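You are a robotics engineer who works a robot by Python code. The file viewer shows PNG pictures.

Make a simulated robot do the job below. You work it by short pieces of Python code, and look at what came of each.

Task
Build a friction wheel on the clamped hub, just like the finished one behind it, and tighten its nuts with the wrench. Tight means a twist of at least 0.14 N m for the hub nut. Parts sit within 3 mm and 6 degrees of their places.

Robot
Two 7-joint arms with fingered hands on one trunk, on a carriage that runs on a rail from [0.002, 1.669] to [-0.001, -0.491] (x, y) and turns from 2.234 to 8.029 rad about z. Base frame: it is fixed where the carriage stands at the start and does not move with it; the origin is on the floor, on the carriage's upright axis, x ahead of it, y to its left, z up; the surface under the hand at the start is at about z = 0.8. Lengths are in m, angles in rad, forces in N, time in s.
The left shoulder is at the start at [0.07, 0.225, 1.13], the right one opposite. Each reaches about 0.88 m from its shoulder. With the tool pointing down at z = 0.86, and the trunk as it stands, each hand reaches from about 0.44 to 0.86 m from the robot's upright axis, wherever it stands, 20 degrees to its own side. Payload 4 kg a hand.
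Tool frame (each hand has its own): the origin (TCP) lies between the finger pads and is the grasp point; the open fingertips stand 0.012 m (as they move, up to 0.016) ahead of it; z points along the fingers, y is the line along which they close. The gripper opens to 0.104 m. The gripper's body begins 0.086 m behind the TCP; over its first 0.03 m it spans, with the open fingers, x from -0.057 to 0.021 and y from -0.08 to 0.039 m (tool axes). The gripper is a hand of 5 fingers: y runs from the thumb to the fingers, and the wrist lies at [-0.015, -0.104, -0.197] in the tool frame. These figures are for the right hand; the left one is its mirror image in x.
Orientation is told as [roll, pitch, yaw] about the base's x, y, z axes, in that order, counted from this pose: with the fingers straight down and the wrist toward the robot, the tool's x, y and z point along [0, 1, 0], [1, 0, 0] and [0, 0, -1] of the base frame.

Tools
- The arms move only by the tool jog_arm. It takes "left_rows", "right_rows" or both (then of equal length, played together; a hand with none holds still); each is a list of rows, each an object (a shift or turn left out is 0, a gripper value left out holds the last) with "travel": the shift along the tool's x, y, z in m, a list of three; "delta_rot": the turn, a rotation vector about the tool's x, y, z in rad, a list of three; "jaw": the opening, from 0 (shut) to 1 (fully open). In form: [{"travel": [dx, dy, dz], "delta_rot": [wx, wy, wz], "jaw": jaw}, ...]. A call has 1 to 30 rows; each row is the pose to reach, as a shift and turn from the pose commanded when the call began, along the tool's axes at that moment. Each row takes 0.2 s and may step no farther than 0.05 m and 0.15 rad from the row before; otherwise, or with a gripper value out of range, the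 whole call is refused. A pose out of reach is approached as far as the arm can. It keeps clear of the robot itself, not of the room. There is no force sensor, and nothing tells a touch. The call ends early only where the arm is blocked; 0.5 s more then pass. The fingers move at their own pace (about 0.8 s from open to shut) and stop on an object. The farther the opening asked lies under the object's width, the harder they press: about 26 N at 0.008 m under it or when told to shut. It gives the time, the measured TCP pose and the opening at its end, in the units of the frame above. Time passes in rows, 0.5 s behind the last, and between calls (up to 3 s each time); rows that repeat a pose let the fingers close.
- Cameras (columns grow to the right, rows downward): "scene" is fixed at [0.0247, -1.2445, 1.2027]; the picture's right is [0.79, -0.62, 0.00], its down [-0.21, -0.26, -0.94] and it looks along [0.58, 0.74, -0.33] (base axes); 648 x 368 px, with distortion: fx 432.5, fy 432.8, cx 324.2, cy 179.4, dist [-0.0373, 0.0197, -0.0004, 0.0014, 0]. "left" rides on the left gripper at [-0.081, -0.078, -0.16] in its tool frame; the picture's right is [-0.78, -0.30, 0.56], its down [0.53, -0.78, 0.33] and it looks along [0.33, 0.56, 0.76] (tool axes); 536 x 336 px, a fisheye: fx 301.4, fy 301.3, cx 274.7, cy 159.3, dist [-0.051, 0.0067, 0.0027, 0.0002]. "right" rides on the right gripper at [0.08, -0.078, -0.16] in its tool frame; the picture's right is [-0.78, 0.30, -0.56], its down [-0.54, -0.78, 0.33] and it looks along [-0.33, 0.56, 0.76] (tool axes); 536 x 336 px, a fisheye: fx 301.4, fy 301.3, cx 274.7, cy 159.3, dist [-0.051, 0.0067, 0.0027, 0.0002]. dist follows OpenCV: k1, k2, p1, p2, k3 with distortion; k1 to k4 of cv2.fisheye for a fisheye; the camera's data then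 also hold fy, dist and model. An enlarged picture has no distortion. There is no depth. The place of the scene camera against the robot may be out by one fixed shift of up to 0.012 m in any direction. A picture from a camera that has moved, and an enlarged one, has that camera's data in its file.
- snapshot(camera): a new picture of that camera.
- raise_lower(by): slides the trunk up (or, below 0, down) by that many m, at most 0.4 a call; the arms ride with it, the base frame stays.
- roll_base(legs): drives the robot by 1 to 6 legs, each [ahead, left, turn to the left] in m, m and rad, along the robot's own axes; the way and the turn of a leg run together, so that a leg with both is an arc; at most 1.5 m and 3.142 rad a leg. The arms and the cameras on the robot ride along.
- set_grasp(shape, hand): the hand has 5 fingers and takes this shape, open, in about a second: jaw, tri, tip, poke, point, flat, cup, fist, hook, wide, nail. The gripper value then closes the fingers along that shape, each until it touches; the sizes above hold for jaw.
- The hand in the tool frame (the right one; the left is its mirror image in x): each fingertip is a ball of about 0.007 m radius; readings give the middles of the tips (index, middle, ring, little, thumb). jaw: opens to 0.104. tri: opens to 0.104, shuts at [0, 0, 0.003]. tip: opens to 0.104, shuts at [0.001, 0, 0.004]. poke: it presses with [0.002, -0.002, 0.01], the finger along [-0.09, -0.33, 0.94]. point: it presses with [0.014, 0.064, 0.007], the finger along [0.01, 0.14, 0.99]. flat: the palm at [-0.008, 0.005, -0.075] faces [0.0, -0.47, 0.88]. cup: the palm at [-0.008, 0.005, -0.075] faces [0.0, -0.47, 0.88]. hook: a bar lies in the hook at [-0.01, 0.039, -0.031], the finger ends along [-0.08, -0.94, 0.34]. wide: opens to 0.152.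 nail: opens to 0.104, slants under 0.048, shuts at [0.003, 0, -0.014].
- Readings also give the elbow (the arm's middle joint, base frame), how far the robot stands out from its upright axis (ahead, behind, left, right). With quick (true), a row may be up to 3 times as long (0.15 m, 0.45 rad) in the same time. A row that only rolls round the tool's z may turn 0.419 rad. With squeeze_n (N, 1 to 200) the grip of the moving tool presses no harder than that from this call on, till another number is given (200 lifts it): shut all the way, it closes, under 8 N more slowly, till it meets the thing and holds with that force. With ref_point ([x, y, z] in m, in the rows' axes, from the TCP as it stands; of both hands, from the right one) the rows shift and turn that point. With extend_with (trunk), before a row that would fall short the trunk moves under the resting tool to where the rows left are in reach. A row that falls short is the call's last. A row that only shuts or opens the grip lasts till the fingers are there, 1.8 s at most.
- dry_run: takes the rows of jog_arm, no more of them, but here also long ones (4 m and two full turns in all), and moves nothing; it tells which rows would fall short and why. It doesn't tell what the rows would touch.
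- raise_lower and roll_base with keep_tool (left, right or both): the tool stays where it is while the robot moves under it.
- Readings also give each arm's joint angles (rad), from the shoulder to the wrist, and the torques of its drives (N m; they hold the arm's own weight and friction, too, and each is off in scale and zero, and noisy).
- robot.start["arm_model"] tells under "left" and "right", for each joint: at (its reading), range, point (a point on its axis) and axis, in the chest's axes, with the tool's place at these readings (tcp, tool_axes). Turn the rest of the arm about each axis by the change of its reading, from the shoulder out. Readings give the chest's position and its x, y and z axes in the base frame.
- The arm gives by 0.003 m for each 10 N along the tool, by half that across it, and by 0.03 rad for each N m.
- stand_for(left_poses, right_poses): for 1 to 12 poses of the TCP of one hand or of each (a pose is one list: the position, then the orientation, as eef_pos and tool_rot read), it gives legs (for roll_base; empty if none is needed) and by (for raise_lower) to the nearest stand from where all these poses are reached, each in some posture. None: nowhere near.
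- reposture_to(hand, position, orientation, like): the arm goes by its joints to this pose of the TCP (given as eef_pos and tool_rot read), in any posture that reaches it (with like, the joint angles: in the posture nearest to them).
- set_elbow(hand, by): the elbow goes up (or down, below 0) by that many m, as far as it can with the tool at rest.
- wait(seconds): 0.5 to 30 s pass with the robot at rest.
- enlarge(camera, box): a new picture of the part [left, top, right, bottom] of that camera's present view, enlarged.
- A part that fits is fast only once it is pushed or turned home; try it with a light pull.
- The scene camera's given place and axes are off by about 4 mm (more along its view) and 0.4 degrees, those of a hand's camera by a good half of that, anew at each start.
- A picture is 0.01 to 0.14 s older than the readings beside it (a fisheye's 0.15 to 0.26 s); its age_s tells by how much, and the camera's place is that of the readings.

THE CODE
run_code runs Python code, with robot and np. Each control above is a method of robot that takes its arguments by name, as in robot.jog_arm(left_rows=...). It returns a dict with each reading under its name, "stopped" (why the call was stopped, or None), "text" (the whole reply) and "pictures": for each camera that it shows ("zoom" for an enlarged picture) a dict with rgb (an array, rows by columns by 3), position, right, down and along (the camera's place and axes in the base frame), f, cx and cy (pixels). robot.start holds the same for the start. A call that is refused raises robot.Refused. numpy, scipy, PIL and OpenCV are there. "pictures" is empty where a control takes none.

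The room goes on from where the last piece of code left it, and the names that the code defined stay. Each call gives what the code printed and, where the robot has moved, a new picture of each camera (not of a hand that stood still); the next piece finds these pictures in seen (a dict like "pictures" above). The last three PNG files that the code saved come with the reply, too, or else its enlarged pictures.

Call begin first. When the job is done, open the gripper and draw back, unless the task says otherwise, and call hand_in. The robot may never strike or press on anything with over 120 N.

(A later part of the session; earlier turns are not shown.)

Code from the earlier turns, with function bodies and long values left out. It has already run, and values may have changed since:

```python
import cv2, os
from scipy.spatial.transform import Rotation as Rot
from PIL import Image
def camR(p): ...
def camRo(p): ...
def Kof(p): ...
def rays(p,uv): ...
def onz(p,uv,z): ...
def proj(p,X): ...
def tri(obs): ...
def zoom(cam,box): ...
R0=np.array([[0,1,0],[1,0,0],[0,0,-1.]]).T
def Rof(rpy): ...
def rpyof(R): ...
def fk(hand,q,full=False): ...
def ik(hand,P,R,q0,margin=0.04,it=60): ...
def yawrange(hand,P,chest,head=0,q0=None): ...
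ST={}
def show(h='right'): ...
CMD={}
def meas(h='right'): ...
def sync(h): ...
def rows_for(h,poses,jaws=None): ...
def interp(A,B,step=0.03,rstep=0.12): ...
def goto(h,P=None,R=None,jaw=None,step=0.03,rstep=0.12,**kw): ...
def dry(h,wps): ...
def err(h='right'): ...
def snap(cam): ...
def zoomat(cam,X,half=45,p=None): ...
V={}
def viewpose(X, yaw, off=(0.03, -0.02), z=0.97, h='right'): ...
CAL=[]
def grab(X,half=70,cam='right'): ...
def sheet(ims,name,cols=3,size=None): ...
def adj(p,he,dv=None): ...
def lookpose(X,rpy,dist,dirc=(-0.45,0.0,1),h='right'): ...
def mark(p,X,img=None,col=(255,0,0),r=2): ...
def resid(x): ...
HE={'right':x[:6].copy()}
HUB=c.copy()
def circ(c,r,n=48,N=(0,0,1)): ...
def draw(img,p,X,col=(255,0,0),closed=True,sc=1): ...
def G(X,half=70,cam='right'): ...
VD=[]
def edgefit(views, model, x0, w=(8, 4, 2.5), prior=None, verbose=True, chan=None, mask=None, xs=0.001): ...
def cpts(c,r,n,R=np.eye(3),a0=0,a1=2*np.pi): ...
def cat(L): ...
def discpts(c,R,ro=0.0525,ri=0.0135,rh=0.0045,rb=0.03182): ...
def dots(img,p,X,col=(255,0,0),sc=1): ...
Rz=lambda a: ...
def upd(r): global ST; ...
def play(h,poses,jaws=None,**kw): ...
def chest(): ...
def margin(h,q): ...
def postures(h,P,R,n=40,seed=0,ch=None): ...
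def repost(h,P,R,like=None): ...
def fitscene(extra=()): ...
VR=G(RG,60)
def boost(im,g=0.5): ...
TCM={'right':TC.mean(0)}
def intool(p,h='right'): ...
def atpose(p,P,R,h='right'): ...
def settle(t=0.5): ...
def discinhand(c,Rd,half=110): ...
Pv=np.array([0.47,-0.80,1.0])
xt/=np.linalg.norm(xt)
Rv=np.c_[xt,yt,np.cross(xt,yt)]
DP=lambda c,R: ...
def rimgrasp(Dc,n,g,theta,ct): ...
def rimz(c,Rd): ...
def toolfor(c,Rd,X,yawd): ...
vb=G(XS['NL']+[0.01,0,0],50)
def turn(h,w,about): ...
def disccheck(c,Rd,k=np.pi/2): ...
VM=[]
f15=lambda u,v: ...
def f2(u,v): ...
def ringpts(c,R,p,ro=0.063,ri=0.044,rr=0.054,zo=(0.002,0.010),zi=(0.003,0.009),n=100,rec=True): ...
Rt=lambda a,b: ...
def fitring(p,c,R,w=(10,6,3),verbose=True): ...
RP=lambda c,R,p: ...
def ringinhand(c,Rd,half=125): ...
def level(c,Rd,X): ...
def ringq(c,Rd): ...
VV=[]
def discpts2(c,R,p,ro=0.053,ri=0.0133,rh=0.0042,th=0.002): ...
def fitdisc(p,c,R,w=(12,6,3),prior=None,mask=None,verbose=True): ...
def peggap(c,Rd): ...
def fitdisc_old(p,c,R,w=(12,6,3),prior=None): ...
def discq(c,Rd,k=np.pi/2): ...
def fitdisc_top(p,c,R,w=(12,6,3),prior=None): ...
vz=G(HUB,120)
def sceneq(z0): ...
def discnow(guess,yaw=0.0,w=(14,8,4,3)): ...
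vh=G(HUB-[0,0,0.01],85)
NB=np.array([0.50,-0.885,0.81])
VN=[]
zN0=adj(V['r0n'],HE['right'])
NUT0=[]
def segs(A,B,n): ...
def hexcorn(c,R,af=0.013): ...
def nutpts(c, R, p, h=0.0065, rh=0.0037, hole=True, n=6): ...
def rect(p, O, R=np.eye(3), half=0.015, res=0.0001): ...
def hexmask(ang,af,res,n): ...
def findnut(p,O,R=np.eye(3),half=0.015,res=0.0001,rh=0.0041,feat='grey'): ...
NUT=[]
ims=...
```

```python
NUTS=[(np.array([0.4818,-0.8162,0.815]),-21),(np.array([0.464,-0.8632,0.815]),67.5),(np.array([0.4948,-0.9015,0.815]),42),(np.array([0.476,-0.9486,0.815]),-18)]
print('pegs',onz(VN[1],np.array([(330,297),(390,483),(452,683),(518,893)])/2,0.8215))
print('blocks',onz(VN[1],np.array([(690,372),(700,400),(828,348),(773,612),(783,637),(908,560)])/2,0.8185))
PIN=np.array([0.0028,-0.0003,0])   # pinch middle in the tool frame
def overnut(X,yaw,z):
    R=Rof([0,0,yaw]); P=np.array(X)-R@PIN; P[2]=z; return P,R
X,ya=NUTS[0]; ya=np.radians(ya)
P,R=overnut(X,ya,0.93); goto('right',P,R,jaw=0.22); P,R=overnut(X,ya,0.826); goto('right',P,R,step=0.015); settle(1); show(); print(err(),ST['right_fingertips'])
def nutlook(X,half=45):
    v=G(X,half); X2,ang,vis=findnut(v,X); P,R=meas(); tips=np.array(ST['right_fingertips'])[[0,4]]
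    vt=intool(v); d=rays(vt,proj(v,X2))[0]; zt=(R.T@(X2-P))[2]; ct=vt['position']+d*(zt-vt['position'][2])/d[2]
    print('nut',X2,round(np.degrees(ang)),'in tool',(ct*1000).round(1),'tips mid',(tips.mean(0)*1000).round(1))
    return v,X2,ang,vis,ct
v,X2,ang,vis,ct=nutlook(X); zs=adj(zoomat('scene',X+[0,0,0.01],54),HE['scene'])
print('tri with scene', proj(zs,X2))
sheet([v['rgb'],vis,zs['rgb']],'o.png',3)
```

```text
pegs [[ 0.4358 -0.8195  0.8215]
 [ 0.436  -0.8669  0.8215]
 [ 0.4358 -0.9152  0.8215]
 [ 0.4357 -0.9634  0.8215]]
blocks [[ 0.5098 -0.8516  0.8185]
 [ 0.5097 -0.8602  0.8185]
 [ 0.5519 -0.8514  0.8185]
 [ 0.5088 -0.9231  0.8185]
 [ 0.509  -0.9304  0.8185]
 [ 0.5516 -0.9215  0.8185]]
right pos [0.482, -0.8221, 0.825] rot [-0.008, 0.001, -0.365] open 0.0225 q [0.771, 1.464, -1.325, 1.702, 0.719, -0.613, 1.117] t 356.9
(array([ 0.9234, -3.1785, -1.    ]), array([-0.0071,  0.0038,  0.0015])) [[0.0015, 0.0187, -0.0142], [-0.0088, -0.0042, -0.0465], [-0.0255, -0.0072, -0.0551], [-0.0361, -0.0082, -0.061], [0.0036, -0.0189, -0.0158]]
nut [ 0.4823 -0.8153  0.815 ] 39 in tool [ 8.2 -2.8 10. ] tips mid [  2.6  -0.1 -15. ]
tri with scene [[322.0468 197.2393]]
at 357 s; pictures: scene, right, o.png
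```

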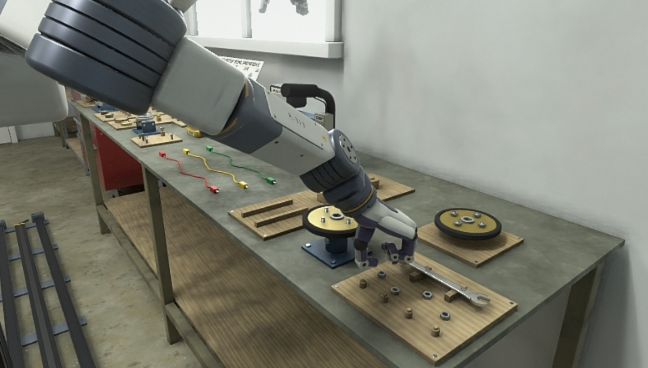

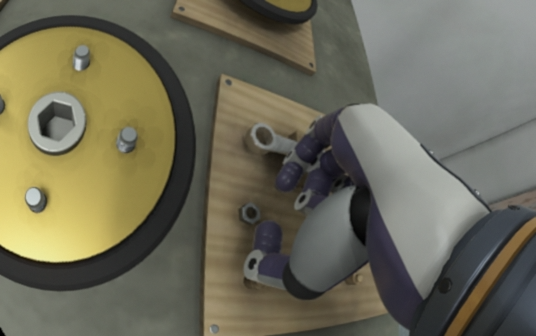

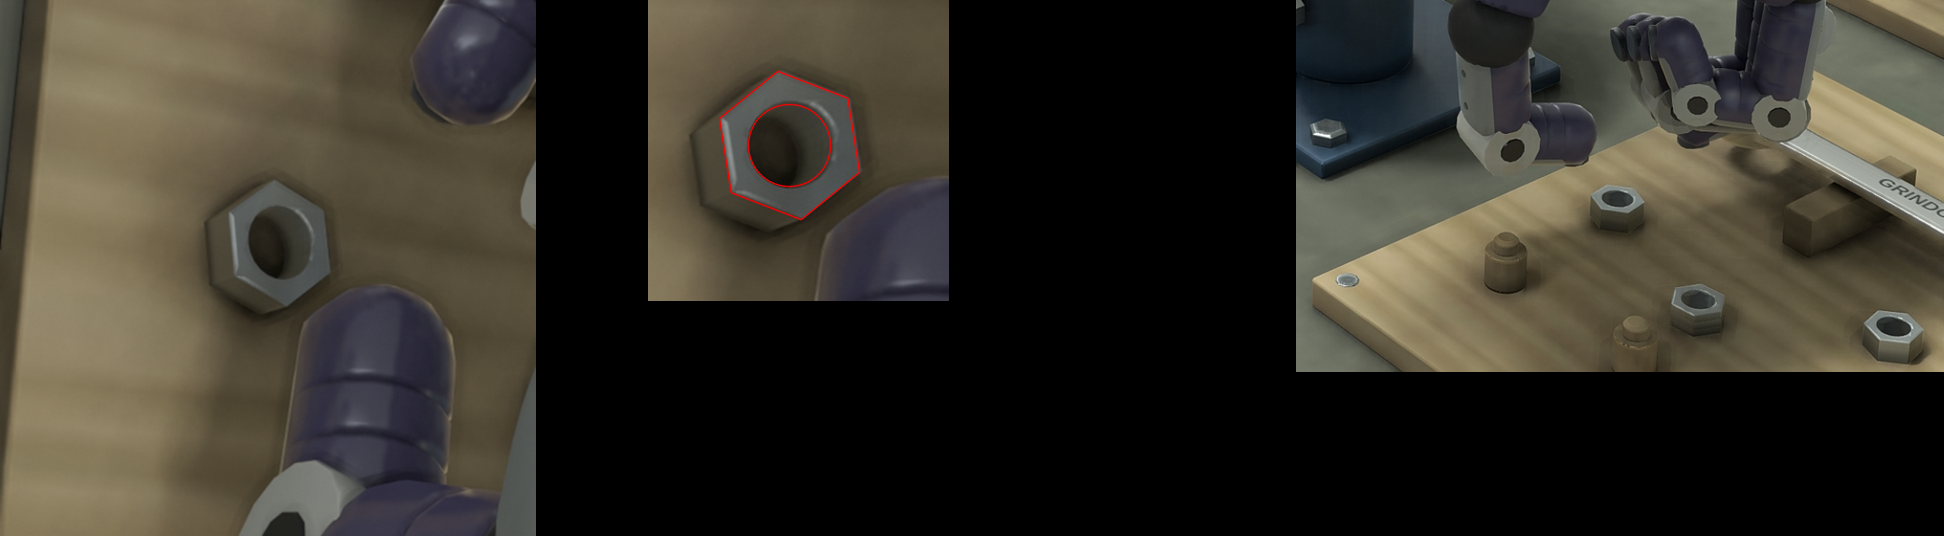

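```python
LOG=[adj(c_,HE['right']) for c_ in CAL[1:]]+[v_[0] for v_ in VD]+[VR]+VM+VV+VN+[vh,v,vb,vz]
_G=G
def G(X,half=70,cam='right'):
    a=_G(X,half,cam)
    if cam=='right' and (not LOG or np.abs(LOG[-1]['position']-a['position']).max()>1e-5 ): LOG.append({k:b for k,b in a.items() if k not in('rgb','full')})
    return a
def retcm():
    T=np.array([np.r_[a['tcp'][1].T@(a['position']-a['tcp'][0]),Rot.from_matrix(a['tcp'][1].T@camRo(a)).as_rotvec()] for a in LOG])
    print(len(T),T.mean(0),T.std(0)); TCM['right']=T.mean(0); return T
T=retcm(); print((T[-14:,:3]*1000).round(1))
def camtcp(p,h='right'):
    R=camRo(p)@Rot.from_rotvec(TCM[h][3:]).as_matrix().T; return p['position']-R@TCM[h][:3],R
print(camtcp(v)[0],meas()[0],CMD['right'][0])
print('scene nut',onz(zs,(1617-1296,198),0.815), tri([(v,proj(v,X2)[0]),(zs,(1617-1296,198))]))
```

```text
28 [ 0.0806 -0.0789 -0.1585 -0.6747  0.6676  2.5062] [0.0009 0.0008 0.0009 0.0017 0.0018 0.0014]
[[  80.7  -79.6 -157.2]
 [  79.6  -78.3 -158.9]
 [  78.4  -78.8 -159.9]
 [  81.6  -79.8 -157.8]
 [  80.2  -79.4 -158.1]
 [  81.7  -79.5 -158.1]
 [  80.9  -79.2 -159.3]
 [  80.9  -79.4 -157.3]
 [  79.4  -77.5 -158.2]
 [  81.3  -79.6 -158. ]
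 [  80.8  -80.  -157.8]
 [  80.1  -78.8 -160.3]
 [  81.2  -79.2 -156.8]
 [  79.4  -79.3 -157.1]]
[ 0.4818 -0.8229  0.827 ] [ 0.482  -0.8221  0.825 ] [ 0.4811 -0.8189  0.826 ]
scene nut [ 0.4818 -0.8154  0.815 ] (array([ 0.4822, -0.8152,  0.8149]), [0.0002, 0.0002])
at 357 s; pictures: none, as the robot has not moved
```

```python
def best(v):
    P1,R1=camtcp(v); P2,R2=meas(); return (P1+P2)/2,Rot.from_rotvec(Rot.from_matrix(R1@R2.T).as_rotvec()/2).as_matrix()@R2
CMD['right']=best(v)
def nutlook(X,half=45):
    v=G(X,half); X2,ang,vis=findnut(v,X); P,R=best(v); tips=np.array(ST['right_fingertips'])[[0,4]]
    vt=intool(v); d=rays(vt,proj(v,X2))[0]; zt=(R.T@(X2-P))[2]; ct=vt['position']+d*(zt-vt['position'][2])/d[2]
    print('nut',X2,round(np.degrees(ang)),'in tool',(ct*1000).round(1),'tips mid',(tips.mean(0)*1000).round(1),'err',((P-CMD['right'][0])*1000).round(1))
    return v,X2,ang,vis,ct
X=np.array([0.4821,-0.8154,0.815])
P,R=overnut(X,ya,0.818); goto('right',P,R,step=0.005); settle(); v,X2,ang,vis,ct=nutlook(X)
goto('right',CMD['right'][0]+R@np.array([ct[0]-PIN[0],ct[1]-PIN[1],0.009]),step=0.004); settle(); v,X2,ang,vis,ct=nutlook(X); print(ST['right_fingertips'])
zs=adj(zoomat('scene',X+[0,0,0.01],54),HE['scene'])
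sheet([v['rgb'],zs['rgb']],'o.png',2)
```

```text
nut [ 0.4832 -0.8129  0.815 ] 38 in tool [ 3.7 -0.6  3. ] tips mid [  2.6  -0.1 -15. ] err [ 0.8  1.  -0. ]
nut [ 0.4841 -0.8144  0.815 ] 39 in tool [ 2.7  0.2 -5. ] tips mid [  2.6  -0.1 -15. ] err [1.2 0.4 1. ]
[[0.0015, 0.0187, -0.0142], [-0.0088, -0.0042, -0.0465], [-0.0255, -0.0072, -0.0551], [-0.0361, -0.0082, -0.061], [0.0036, -0.0189, -0.0158]]
at 360 s; pictures: scene, right, o.png
```

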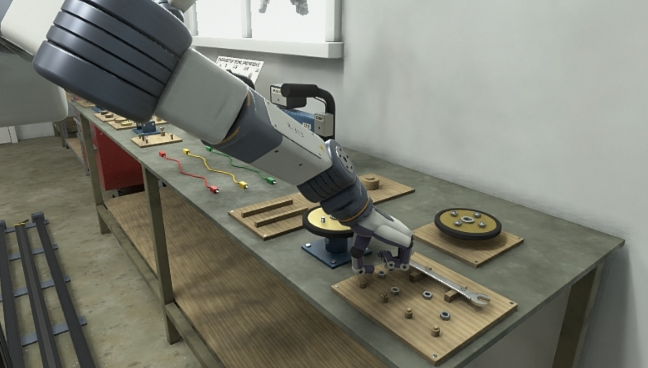

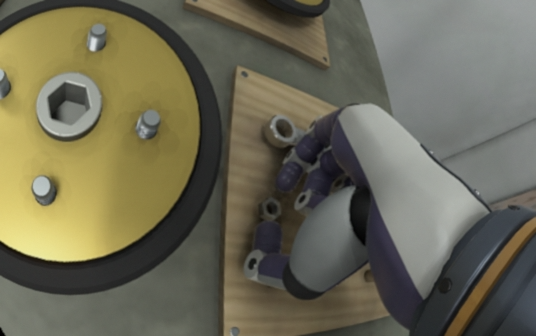

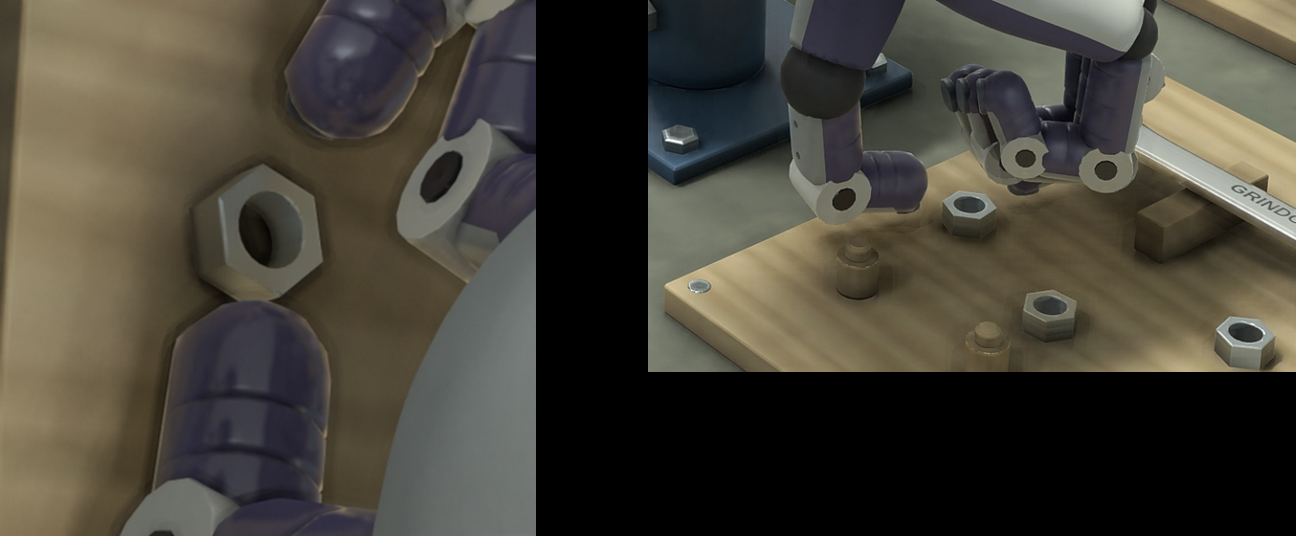

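```python
goto('right',CMD['right'][0]+[0,0,-0.004],step=0.002); settle(); v,X2,ang,vis,ct=nutlook(X); print(ST['right_fingertips'])
zs0=adj(zoomat('scene',X+[0,0,0.01],54),HE['scene'])
goto('right',jaw=0.0,squeeze_n=5); settle(); print(ST['right_opening'],ST['right_fingertips'],err())
v1=G(X,45); zs=adj(zoomat('scene',X+[0,0,0.01],54),HE['scene'])
sheet([v['rgb'],zs0['rgb'],v1['rgb'],zs['rgb']],'o.png',2)
```

```text
nut [ 0.4827 -0.813   0.815 ] 38 in tool [ 1.4 -0.  -8.7] tips mid [  2.6  -0.1 -15. ] err [0.8 2.4 1.3]
[[0.0015, 0.0187, -0.0142], [-0.0088, -0.0042, -0.0465], [-0.0255, -0.0072, -0.0551], [-0.0361, -0.0082, -0.061], [0.0036, -0.0189, -0.0158]]
0.0076 [[0.0042, 0.0094, -0.0129], [-0.0095, -0.0043, -0.0561], [-0.0251, -0.0068, -0.0639], [-0.0372, -0.007, -0.0687], [0.0028, -0.0141, -0.0151]] (array([0.7408, 2.0001, 1.6   ]), array([-0.0004, -0.0009,  0.0015]))
at 363 s; pictures: scene, right, o.png
```

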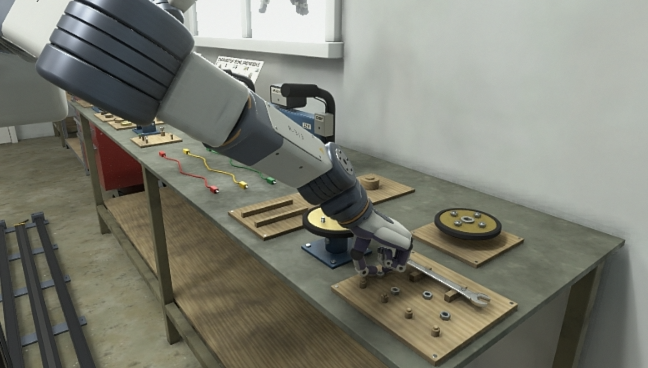

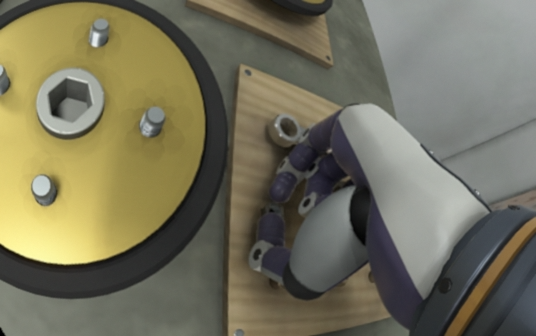

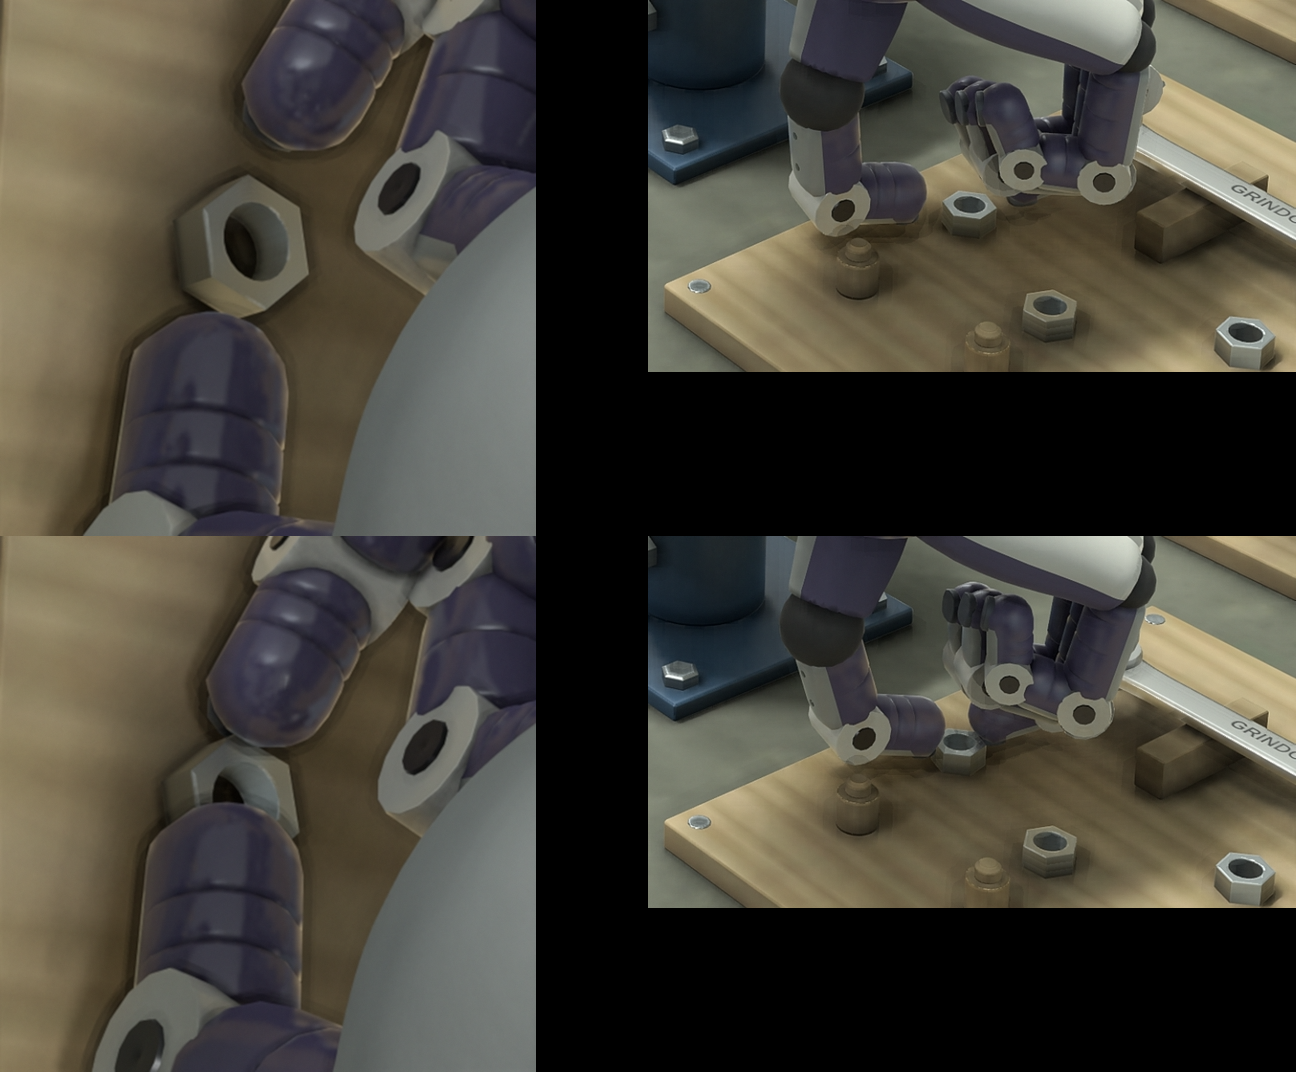

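```python
goto('right',CMD['right'][0]+[0,0,0.016],step=0.008); settle(); print(ST['right_opening'],ST['right_fingertips'],err())
P,R=meas(); Xn=P+R@np.array([0.003,-0.002,-0.007])
v1=G(Xn,45); zs=adj(zoomat('scene',Xn,54),HE['scene'])
sheet([v1['rgb'],cv2.resize(zs['rgb'][60:330,160:480],None,fx=2,fy=2,interpolation=cv2.INTER_CUBIC)],'o.png',2)
```

```text
0.0076 [[0.0042, 0.0094, -0.0129], [-0.0085, -0.0037, -0.0569], [-0.0253, -0.0062, -0.0645], [-0.0365, -0.0065, -0.0691], [0.0028, -0.0141, -0.0151]] (array([ 0.5408,  2.5001, -0.1   ]), array([-0.0004, -0.0009,  0.0015]))
at 364 s; pictures: scene, right, o.png
```

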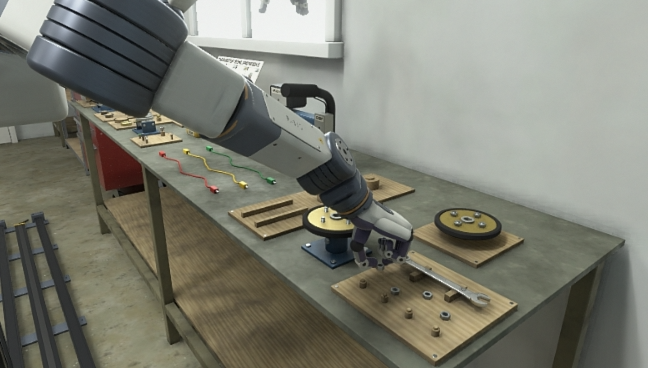

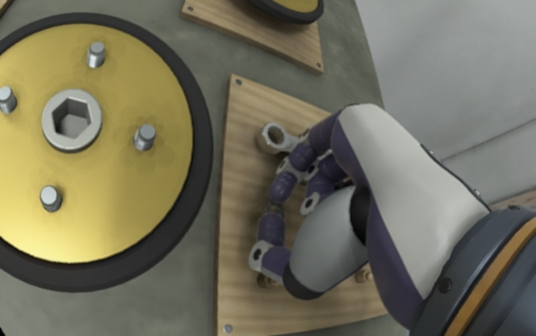

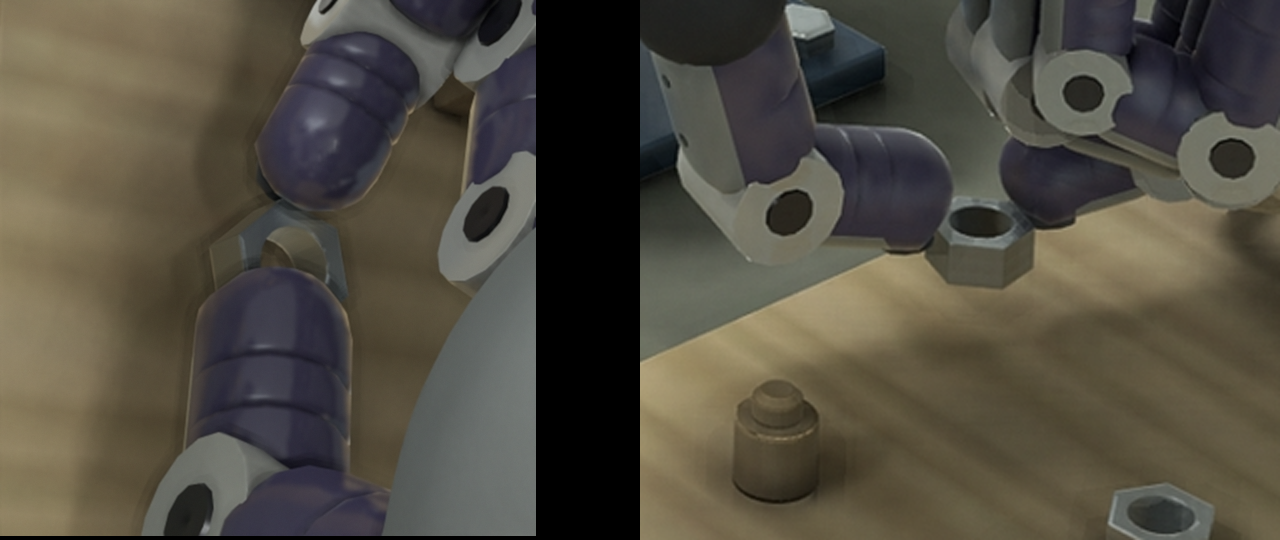

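```python
STUD={k:HUB+0.03182*np.array(d) for k,d in zip('ABCD',[(0,1,0),(1,0,0),(0,-1,0),(-1,0,0)])}
print('nut by both',tri([(v1,(295,255)),(zs,((981-640)/2+160,220/2+60))]))
cn=R.T@(tri([(v1,(295,255)),(zs,((981-640)/2+160,220/2+60))])[0]-best(v1)[0]); print('in tool',cn)
goto('right',CMD['right'][0]+[0,0,0.085],step=0.015)
P,R=overnut(STUD['C'],0,0.905); goto('right',P,R,step=0.015); show()
for k in 'ABCD':
    for s_ in (1,-1):
        wps=[overnut(STUD[k],y,0.875) for y in [0]+list(s_*np.arange(0.25,2.8,0.25))]
        print(k,s_,dry('right',wps).split('\n')[0][:170])
```

```text
nut by both (array([ 0.4804, -0.8126,  0.8287]), [0.0001, 0.0001])
in tool [ 0.0014 -0.002  -0.0079]
right pos [0.489, -0.7228, 0.9043] rot [-0.001, -0.006, -0.002] open 0.0078 q [0.833, 1.511, -1.194, 1.951, 0.962, -0.703, 0.714] t 367.8
A 1 every row is in reach
A -1 right hand would fall short: row 11, 12 (row 11: joint 6, 7 at its end (1 is at the shoulder); short by 0.001 m and 0.175 rad; another posture of the arm reaches the last
B 1 every row is in reach
B -1 every row is in reach
C 1 every row is in reach
C -1 every row is in reach
D 1 every row is in reach
D -1 right hand would fall short: row 11, 12 (row 11: joint 6, 7 at its end (1 is at the shoulder); short by 0.002 m and 0.157 rad; another posture of the arm reaches the last
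at 368 s; pictures: scene, right
```

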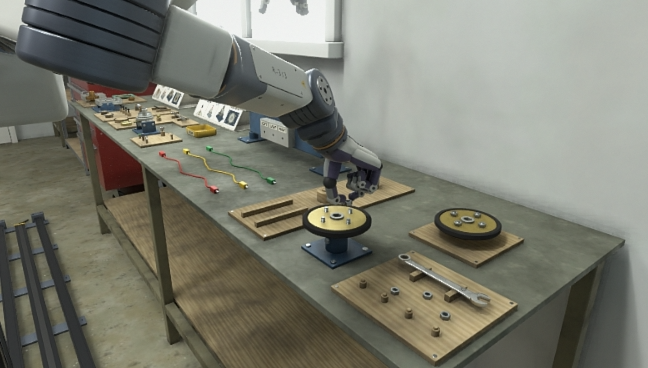

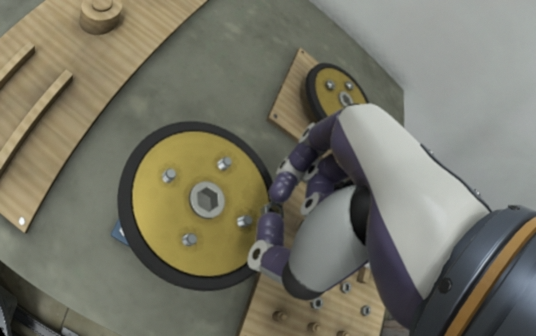

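```python
def axpose(S,yaw,zb,cn,off=(0,0,0)):
    # pose that puts the tool point cn (nut's top centre) on the stud's axis with the nut's bottom zb over the stud tip
    R=Rof([0,0,yaw]); return np.array([S[0],S[1],S[2]+zb+0.0065])+np.array(off)-R@cn,R
def sweep(S,y0,y1,z0,z1,cn,corr=None,dy=0.2,jaw=None,**kw):
    n_=max(1,int(np.ceil(abs(y1-y0)/dy-1e-9))); ps=[]
    for k in range(1,n_+1):
        y=y0+(y1-y0)*k/n_; ps.append(axpose(S,y,z0+(z1-z0)*k/n_,cn,(0,0,0) if corr is None else corr(y)))
    return play('right',ps,[jaw]*n_,**kw)
S=STUD['C']
goto('right',*axpose(S,0,0.015,cn)); sweep(S,0,1.6,0.015,0.015,cn); y=1.6; SW=[]; ims=[]
while True:
    settle(); v=G(S+[0,0,0.012],50); P,R=best(v); e=P+R@cn-(S+[0,0,0.0215]); SW.append((y,e))
    print(round(y,2),(e*1000).round(1),Rot.from_matrix(R@CMD['right'][1].T).as_rotvec().round(3),ST['right_elbow'],ST['right_joint angles'],ST['right_opening'])
    ims.append(zoomat('scene',S+[0,0,0.012],54)['rgb'][36:336,174:474])
    if y<-1.5: break
    sweep(S,y,y-0.4,0.015,0.015,cn); y-=0.4
sheet(ims,'o.png',5)
```

```text
1.6 [-0.9  3.   0.8] [ 0.003 -0.006 -0.   ] [0.1928, -0.8271, 1.1534] [0.998, 1.197, -1.189, 1.295, 2.08, -1.379, -1.663] 0.0078
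1.2 [-0.3  3.3  0.6] [-0.002 -0.002  0.001] [0.1563, -0.8435, 1.1708] [0.922, 1.318, -1.171, 1.461, 2.087, -1.077, -1.319] 0.0078
0.8 [-0.   3.1  0.7] [ 0.004 -0.003  0.002] [0.1251, -0.851, 1.1851] [0.871, 1.424, -1.196, 1.635, 1.963, -0.764, -0.876] 0.0078
0.4 [0.1 3.  0.8] [ 0.001 -0.002  0.001] [0.111, -0.8519, 1.2008] [0.862, 1.487, -1.237, 1.799, 1.51, -0.576, -0.131] 0.0078
0.0 [0.9 3.5 0.2] [0.001 0.001 0.006] [0.1088, -0.8542, 1.2001] [0.834, 1.489, -1.227, 1.925, 0.939, -0.677, 0.719] 0.0078
-0.4 [0.  2.8 0.6] [-0.003 -0.006  0.002] [0.1234, -0.8506, 1.1881] [0.812, 1.428, -1.192, 2.005, 0.661, -0.988, 1.281] 0.0078
-0.8 [-0.3  2.2  0.4] [ 0.004 -0.003  0.002] [0.1512, -0.8425, 1.1691] [0.918, 1.33, -1.267, 2.009, 0.627, -1.326, 1.651] 0.0078
-1.2 [-0.2  2.2  1.2] [ 0.001 -0.002  0.004] [0.1872, -0.8271, 1.1444] [0.927, 1.199, -1.222, 1.943, 0.663, -1.649, 1.946] 0.0078
-1.6 [-0.1  2.4  0.8] [ 0.001 -0.004  0.001] [0.217, -0.8067, 1.128] [0.942, 1.077, -1.182, 1.812, 0.754, -1.887, 2.238] 0.0078
at 382 s; pictures: scene, right, o.png
```

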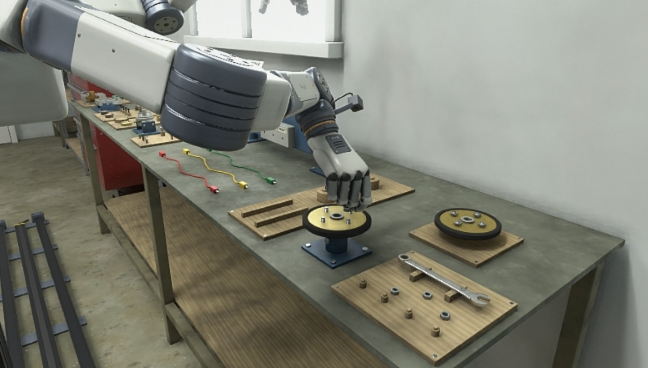

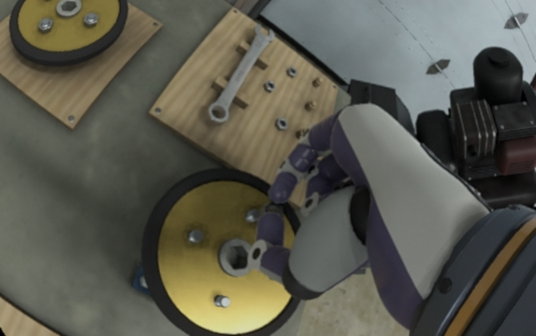

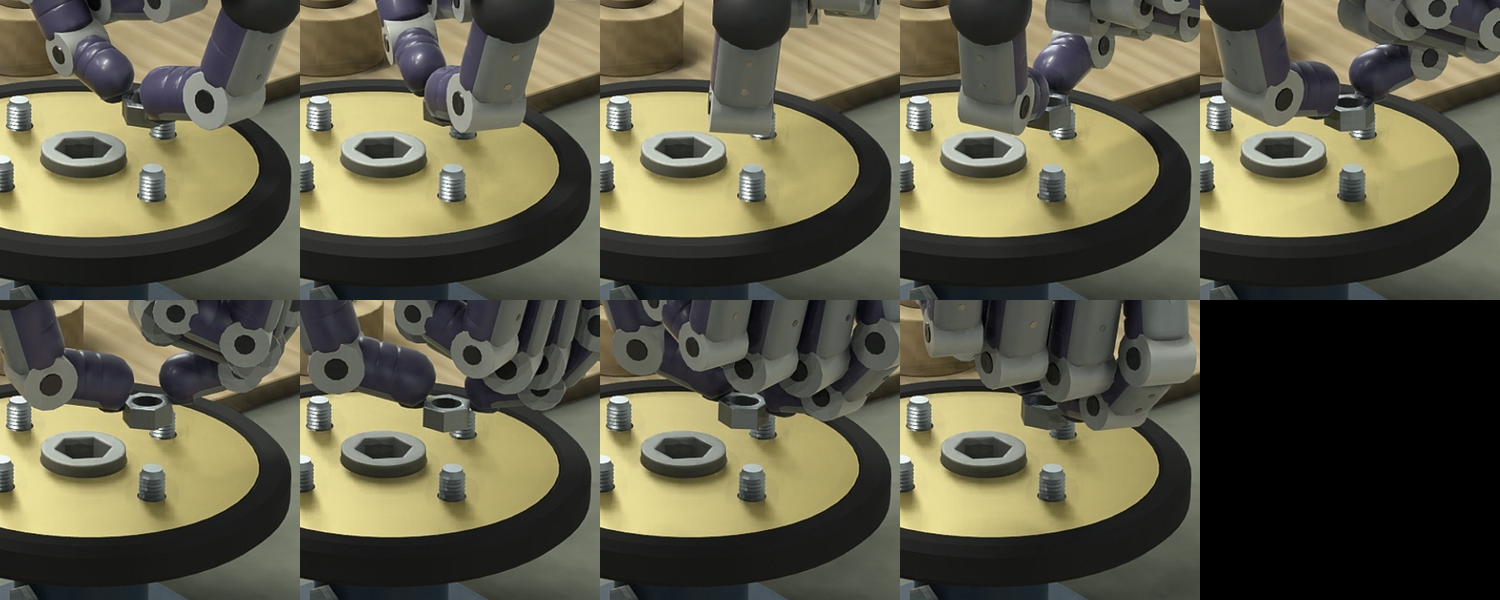

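```python
CMD['right']=(CMD['right'][0]+[0,0.0027,0.0007],Rot.from_rotvec([0.001,-0.003,0.002]).as_matrix()@CMD['right'][1])
def crop(p,X,half=40,sc=5):
    u,v_=np.round(proj(p,X)[0]).astype(int); q=dict(p); im=cv2.copyMakeBorder(p['rgb'],half,half,half,half,cv2.BORDER_CONSTANT)[v_:v_+2*half,u:u+2*half]
    q['rgb']=cv2.resize(im,None,fx=sc,fy=sc,interpolation=cv2.INTER_CUBIC); q['f']=p['f']*sc
    q['cx']=(p['cx']-(u-half)+0.5)*sc-0.5; q['cy']=(p['cy']-(v_-half)+0.5)*sc-0.5; q.pop('fy',None); return q
def totool(p,P,R):
    q=dict(p); q['position']=R.T@(p['position']-P); q['right'],q['down'],q['along']=(R.T@camRo(p)).T; return q
def gam(im,g=0.7): return (255*(im/255.)**g).astype(np.uint8)
OB=[]; y=-1.6
for y2 in (-1.2,-0.7,-0.2,0.2,1.9,2.3,2.7):
    sweep(S,y,y2,0.015,0.015,cn); y=y2; settle(); v=G(S+[0,0,0.018],45); P,R=best(v)
    zs=adj(zoomat('scene',S+[0,0,0.012],54),HE['scene']); OB.append((y,P,R,crop(zs,S+[0,0,0.019]),v)); print(y,((P-CMD['right'][0])*1000).round(1),ST['right_elbow'])
hv=crop(intool(v),cn,100,2)
sheet([gam(o[3]['rgb']) for o in OB]+[gam(hv['rgb'])],'o.png',4)
```

```text
Traceback (most recent call last):
  File "code83", line 12, in <module>
    sweep(S,y,y2,0.015,0.015,cn); y=y2; settle(); v=G(S+[0,0,0.018],45); P,R=best(v)
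    ~~~~~^^^^^^^^^^^^^^^^^^^^^^^
  File "code82", line 9, in sweep
    return play('right',ps,[jaw]*n_,**kw)
  File "code17", line 16, in play
    r=upd(robot.jog_arm(**{h+'_rows':rows_for(h,poses[i:j],None if jaws is None else jaws[i:j])},**kw))
          ~~~~~~~~~~~~~^^^^^^^^^^^^^^^^^^^^^^^^^^^^^^^^^^^^^^^^^^^^^^^^^^^^^^^^^^^^^^^^^^^^^^^^^^^^^^^
Refused: row 1 steps farther than a row can; nothing moved
at 382 s; pictures: scene
```

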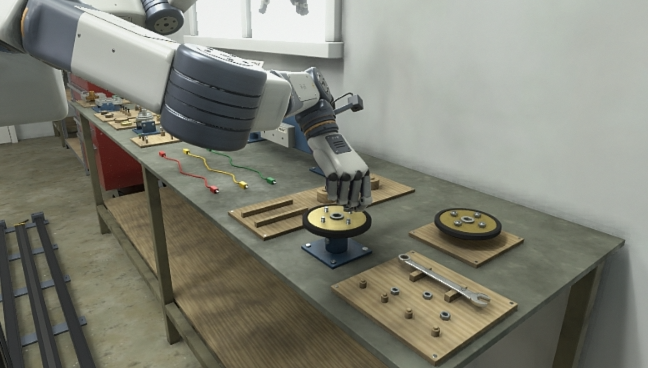

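```python
def sweep(S,y0,y1,z0,z1,cn,corr=None,dy=0.135,jaw=None,**kw):
    n_=max(1,int(np.ceil(abs(y1-y0)/dy-1e-9))); ps=[]
    for k in range(1,n_+1):
        y=y0+(y1-y0)*k/n_; ps.append(axpose(S,y,z0+(z1-z0)*k/n_,cn,(0,0,0) if corr is None else corr(y)))
    return play('right',ps,[jaw]*n_,**kw)
OB=[]; y=-1.6
for y2 in (-1.2,-0.7,-0.2,0.2,1.9,2.3,2.7):
    sweep(S,y,y2,0.015,0.015,cn); y=y2; settle(); v=G(S+[0,0,0.018],45); P,R=best(v)
    zs=adj(zoomat('scene',S+[0,0,0.012],54),HE['scene']); OB.append((y,P,R,crop(zs,S+[0,0,0.019]),v)); print(y,((P-CMD['right'][0])*1000).round(1),ST['right_elbow'])
hv=crop(intool(v),cn,100,2)
sheet([gam(o[3]['rgb']) for o in OB]+[gam(hv['rgb'])],'o.png',4)
```

```text
-1.2 [-0.  -0.9  0.4] [0.182, -0.8255, 1.1475]
-0.7 [-0.4 -0.7  0.8] [0.1424, -0.844, 1.1751]
-0.2 [-0.5 -0.5  0.5] [0.1119, -0.8527, 1.1972]
0.2 [1.5 0.7 0.3] [0.1066, -0.8532, 1.2014]
1.9 [-0.6 -0.2  0. ] [0.2203, -0.8086, 1.1517]
2.3 [-0.7 -0.7  1.2] [0.252, -0.7907, 1.1471]
2.7 [0.  0.3 1.3] [0.273, -0.7784, 1.1463]
at 396 s; pictures: scene, right, o.png
```

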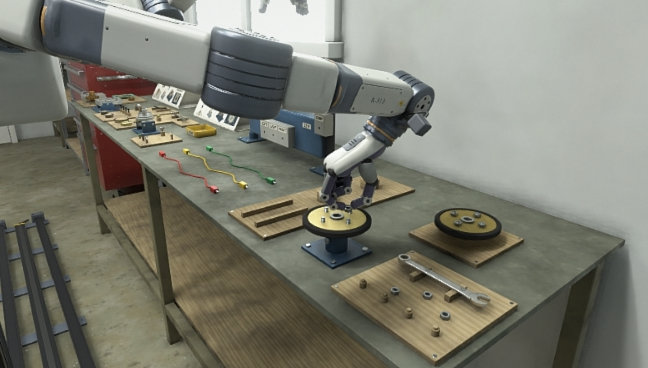

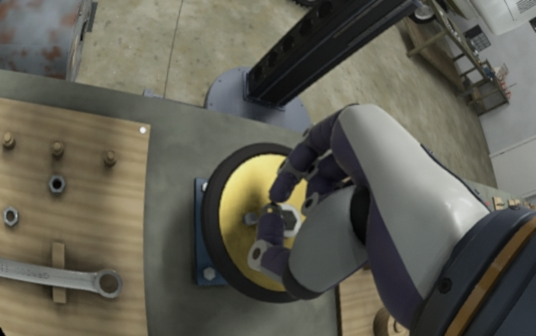

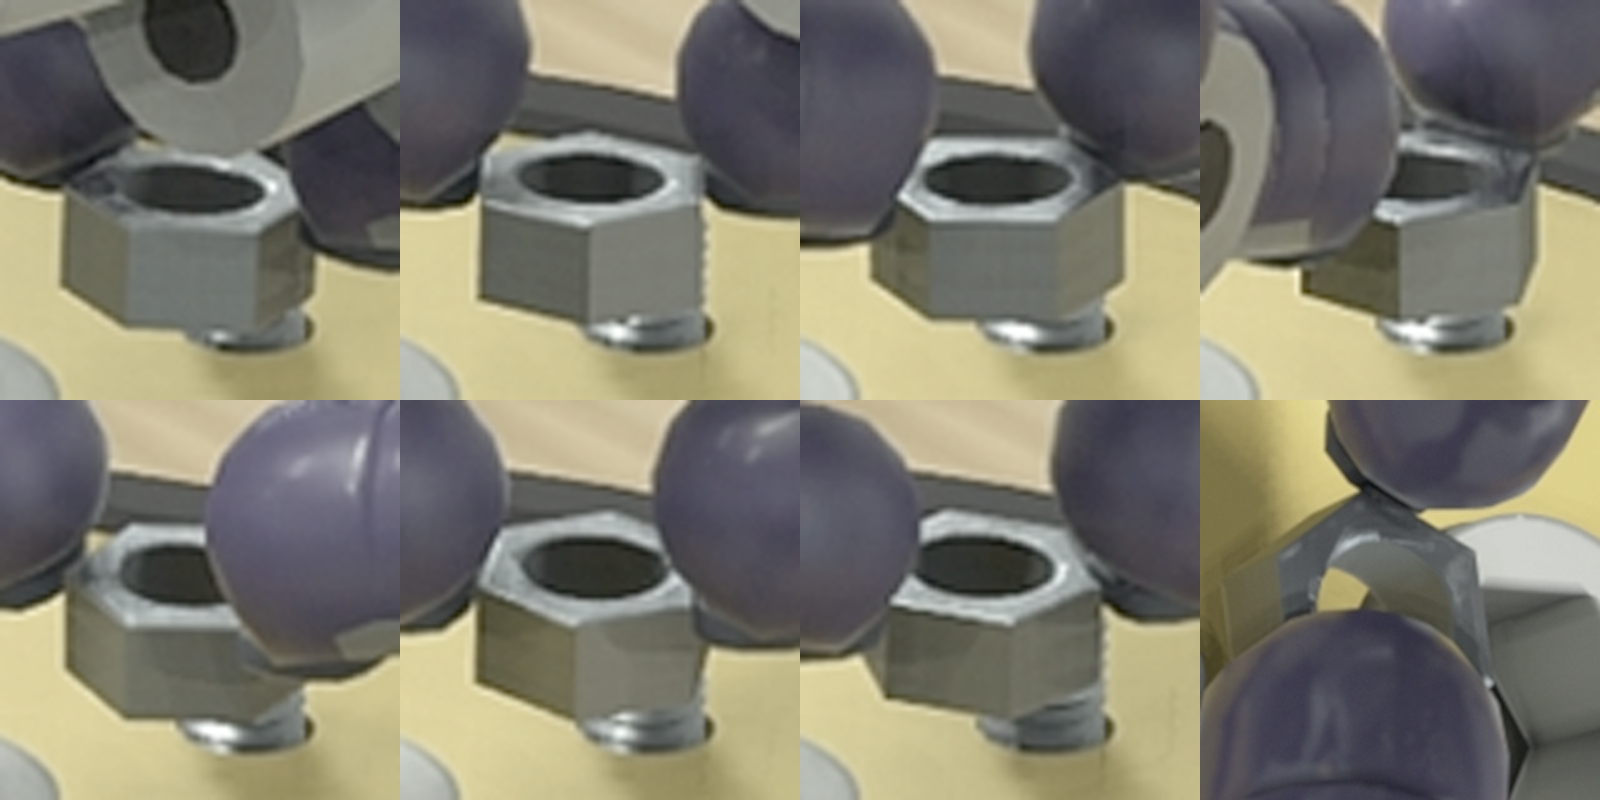

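```python
uvs=[(190,188),(193,179),(199,178),(216,174),(194,172),(197,167),(182,165)]
ob=[(totool(o[3],o[1],o[2]),uv) for o,uv in zip(OB,uvs)]
print(tri(ob)); print(tri(ob+[(hv,(188,212))]*4))
cn2=tri(ob)[0]; print('hand ray at that z',onz(hv,(188,212),cn2[2]))
def nutwire(c,R,p,h=0.0065,rh=0.0042,n=8):
    C=hexcorn(c,R); Ct=hexcorn(c,R,0.0126); N=R[:,2]; L=[]; fc=[]
    for i in range(6):
        A,B=C[i],C[(i+1)%6]; m_=(A+B)/2; fc.append((p['position']-m_)@(m_-c)>0)
    for i in range(6):
        A,B=C[i],C[(i+1)%6]
        L.append(segs(Ct[i],Ct[(i+1)%6],n)); L.append(segs(A-h*N,B-h*N,n) if fc[i] else segs(Ct[i],Ct[(i+1)%6],n))
        L.append(segs(A,A-h*N,n) if (fc[i] or fc[i-1]) else segs(Ct[i],Ct[(i+1)%6],n))
    L.append(cpts(c,rh,30,R)); return cat(L)
Rn0=R0.T.copy()
res=[]; ims=[]
for (p,uv),o in zip(ob,OB):
    c_=p['position']+rays(p,uv)[0]*np.linalg.norm(cn2-p['position'])
    m=lambda x,p:nutwire(x[:3],Rot.from_rotvec(x[3:]).as_matrix()@Rn0,p)
    x=edgefit([p],m,np.r_[c_,0,0,0],w=(10,6,4),prior=lambda x:np.r_[(x[:3]-c_)@p['along']/0.0001],verbose=False,xs=[1e-3]*3+[0.1]*3); print(o[0],x.round(4)); ims.append(dots(gam(p['rgb']),p,m(x,p)[0]))
sheet(ims,'o.png',4)
```

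```text
(array([ 0.0008, -0.002 , -0.0067]), [0.001, 0.0006, 0.0005, 0.0003, 0.0008, 0.0004, 0.001])
(array([ 0.001 , -0.0021, -0.0066]), [0.001, 0.0006, 0.0004, 0.0001, 0.0009, 0.0004, 0.0011, 0.0002, 0.0002, 0.0002, 0.0002])
hand ray at that z [ 0.0012 -0.0023 -0.0067]
-1.2 [ 0.0004 -0.0027 -0.0065  0.0215 -0.0474  0.0236]
-0.7 [ 0.0009 -0.0027 -0.0068  0.0034 -0.0417  0.0156]
-0.2 [ 0.0012 -0.0023 -0.0069 -0.0177 -0.0399  0.0221]
0.2 [ 0.0009 -0.0021 -0.0065  0.0159 -0.0196  0.01  ]
1.9 [ 0.0011 -0.0013 -0.0072 -0.0092 -0.0318  0.0311]
2.3 [ 0.0009 -0.0016 -0.0067 -0.0154 -0.054   0.0113]
2.7 [ 0.0008 -0.0011 -0.0063 -0.0122 -0.0504  0.0083]
at 396 s; pictures: o.png
```

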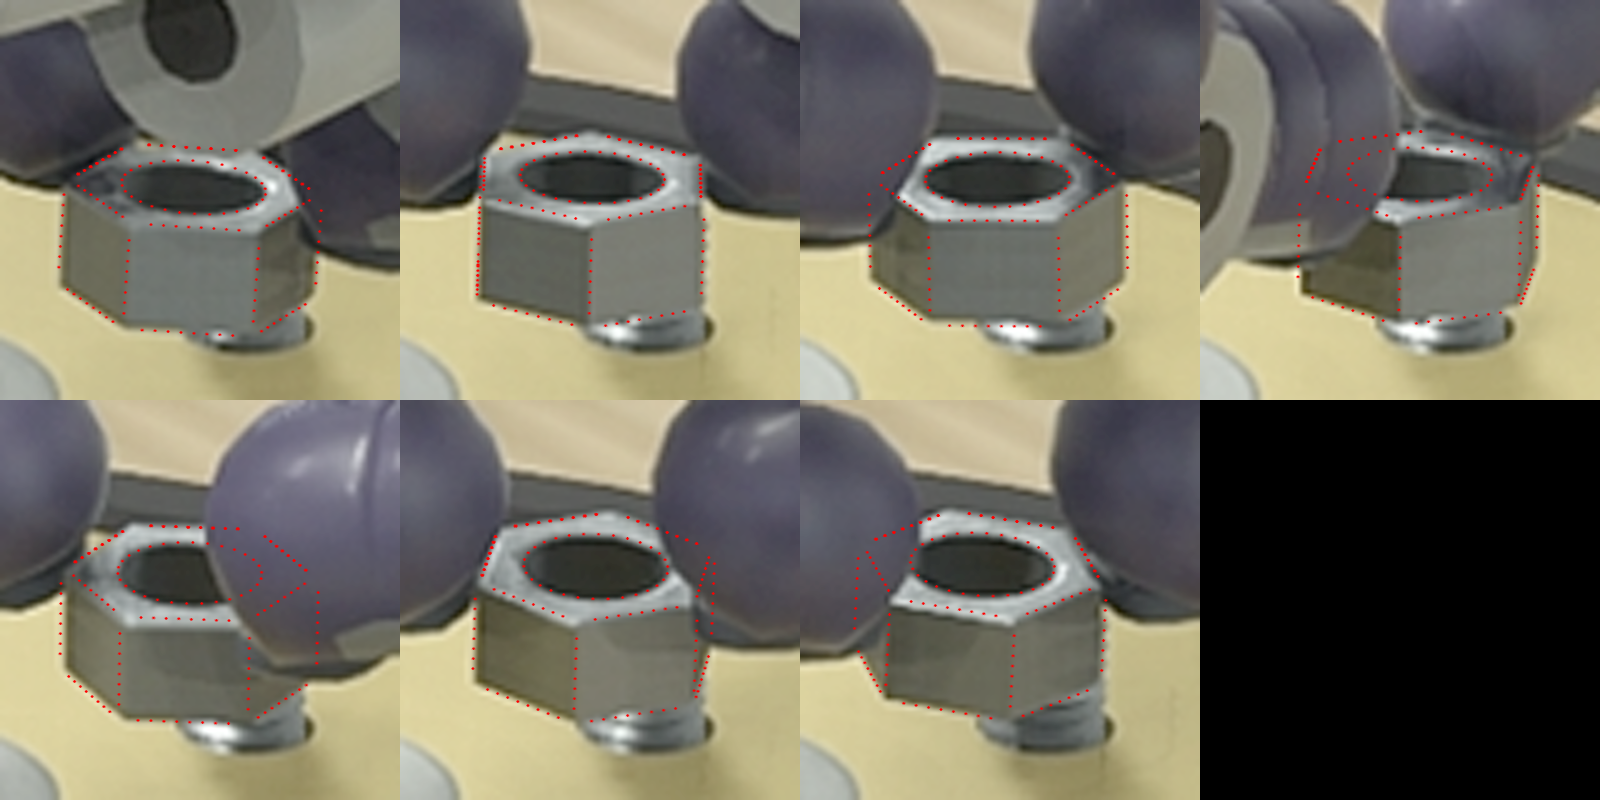

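```python
NQ=np.eye(3)
def axpose(S,yaw,zb,cn,off=(0,0,0)):
    R=Rof([0,0,yaw])@NQ; return np.array([S[0],S[1],S[2]+zb+0.0065])+np.array(off)-R@cn,R
cn=np.array([0.001,-0.0021,-0.0067]); NQ=Rot.from_rotvec([0,0.04,0]).as_matrix()
def hubcam(v,show_=False):
    # hand-camera picture re-referenced to the wheel: returns the picture with its position corrected
    def m(x,p): return cat([cpts(x+[0,0,-0.008],0.053,160)])
    x=edgefit([v],m,HUB,w=(10,5,3),chan=(1,1,-2),verbose=False,prior=lambda x:(x-HUB)/0.002)
    q=dict(v); q['position']=v['position']-(x-HUB); q['shift']=x-HUB; return q
def hubmarks(p,im=None):
    im=gam(p['rgb']) if im is None else im
    return dots(im,p,np.vstack([circ(STUD[k],0.003,14) for k in 'ABCD']+[circ(HUB-[0,0,0.005],0.0125,40),circ(HUB-[0,0,0.008],0.053,120)]),(0,0,255))
def nutscene(Xg,Rg_,zs=None,w=(14,8,4)):
    zs=adj(zoomat('scene',HUB,54),HE['scene']) if zs is None else zs; p=crop(zs,Xg-[0,0,0.004],40,5)
    m=lambda x,p:nutwire(x[:3],Rot.from_rotvec(x[3:]).as_matrix()@Rg_,p)
    x=edgefit([p],m,np.r_[Xg,0,0,0],w=w,prior=lambda x:np.r_[(x[:3]-Xg)@rays(p,(200,200))[0]/0.0001,x[3:]/0.05],verbose=False,xs=[1e-3]*3+[0.1]*3)
    return p,x[:3],Rot.from_rotvec(x[3:]).as_matrix()@Rg_,m(x,p)[0]
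def nutcheck(S,name='o.png',w=(14,8,4)):
    v=G(HUB,110); vh=hubcam(v); P,R=best(v); Xr=P+R@cn; Pc,Rc=camtcp(vh); Xc=Pc+Rc@cn
    p,Xs,Rs,pts=nutscene((Xr+Xc)/2,R@NQ.T@R0.T,w=w); X,e=tri([(p,proj(p,Xs)[0]),(vh,proj(vh,Xc)[0])])
    f=lambda X:((X-S-[0,0,0.0065])*1000).round(1)
    print('read',f(Xr),'cam',f(Xc),'scene',f(Xs),'both',f(X),e,'axis',Rs[:,2].round(3),'err',((P-CMD['right'][0])*1000).round(1),'open',ST['right_opening'])
    vz=G(Xr,45); 
    sheet([hubmarks(vh),dots(dots(gam(p['rgb']),p,pts),p,circ(S,0.003,20),(0,0,255)),dots(gam(vz['rgb']),intool(vz),circ(cn,0.0042,24))],name,3)
    return X-S-[0,0,0.0065],Xs-S-[0,0,0.0065],Xc-S-[0,0,0.0065]
y=2.3; OFF=np.zeros(3)
goto('right',*axpose(S,y,0.01,cn)); goto('right',*axpose(S,y,0.0025,cn),step=0.003); settle(); o=nutcheck(S)
```

```text
read [0.3 0.  2.8] cam [-0.3  2.8  2.2] scene [-0.1  1.5  2.4] both [-0.1  2.1  2.5] [0.0004, 0.0004] axis [-0.014 -0.012  1.   ] err [0.3 0.  0.3] open 0.0077
at 398 s; pictures: scene, right, o.png
```

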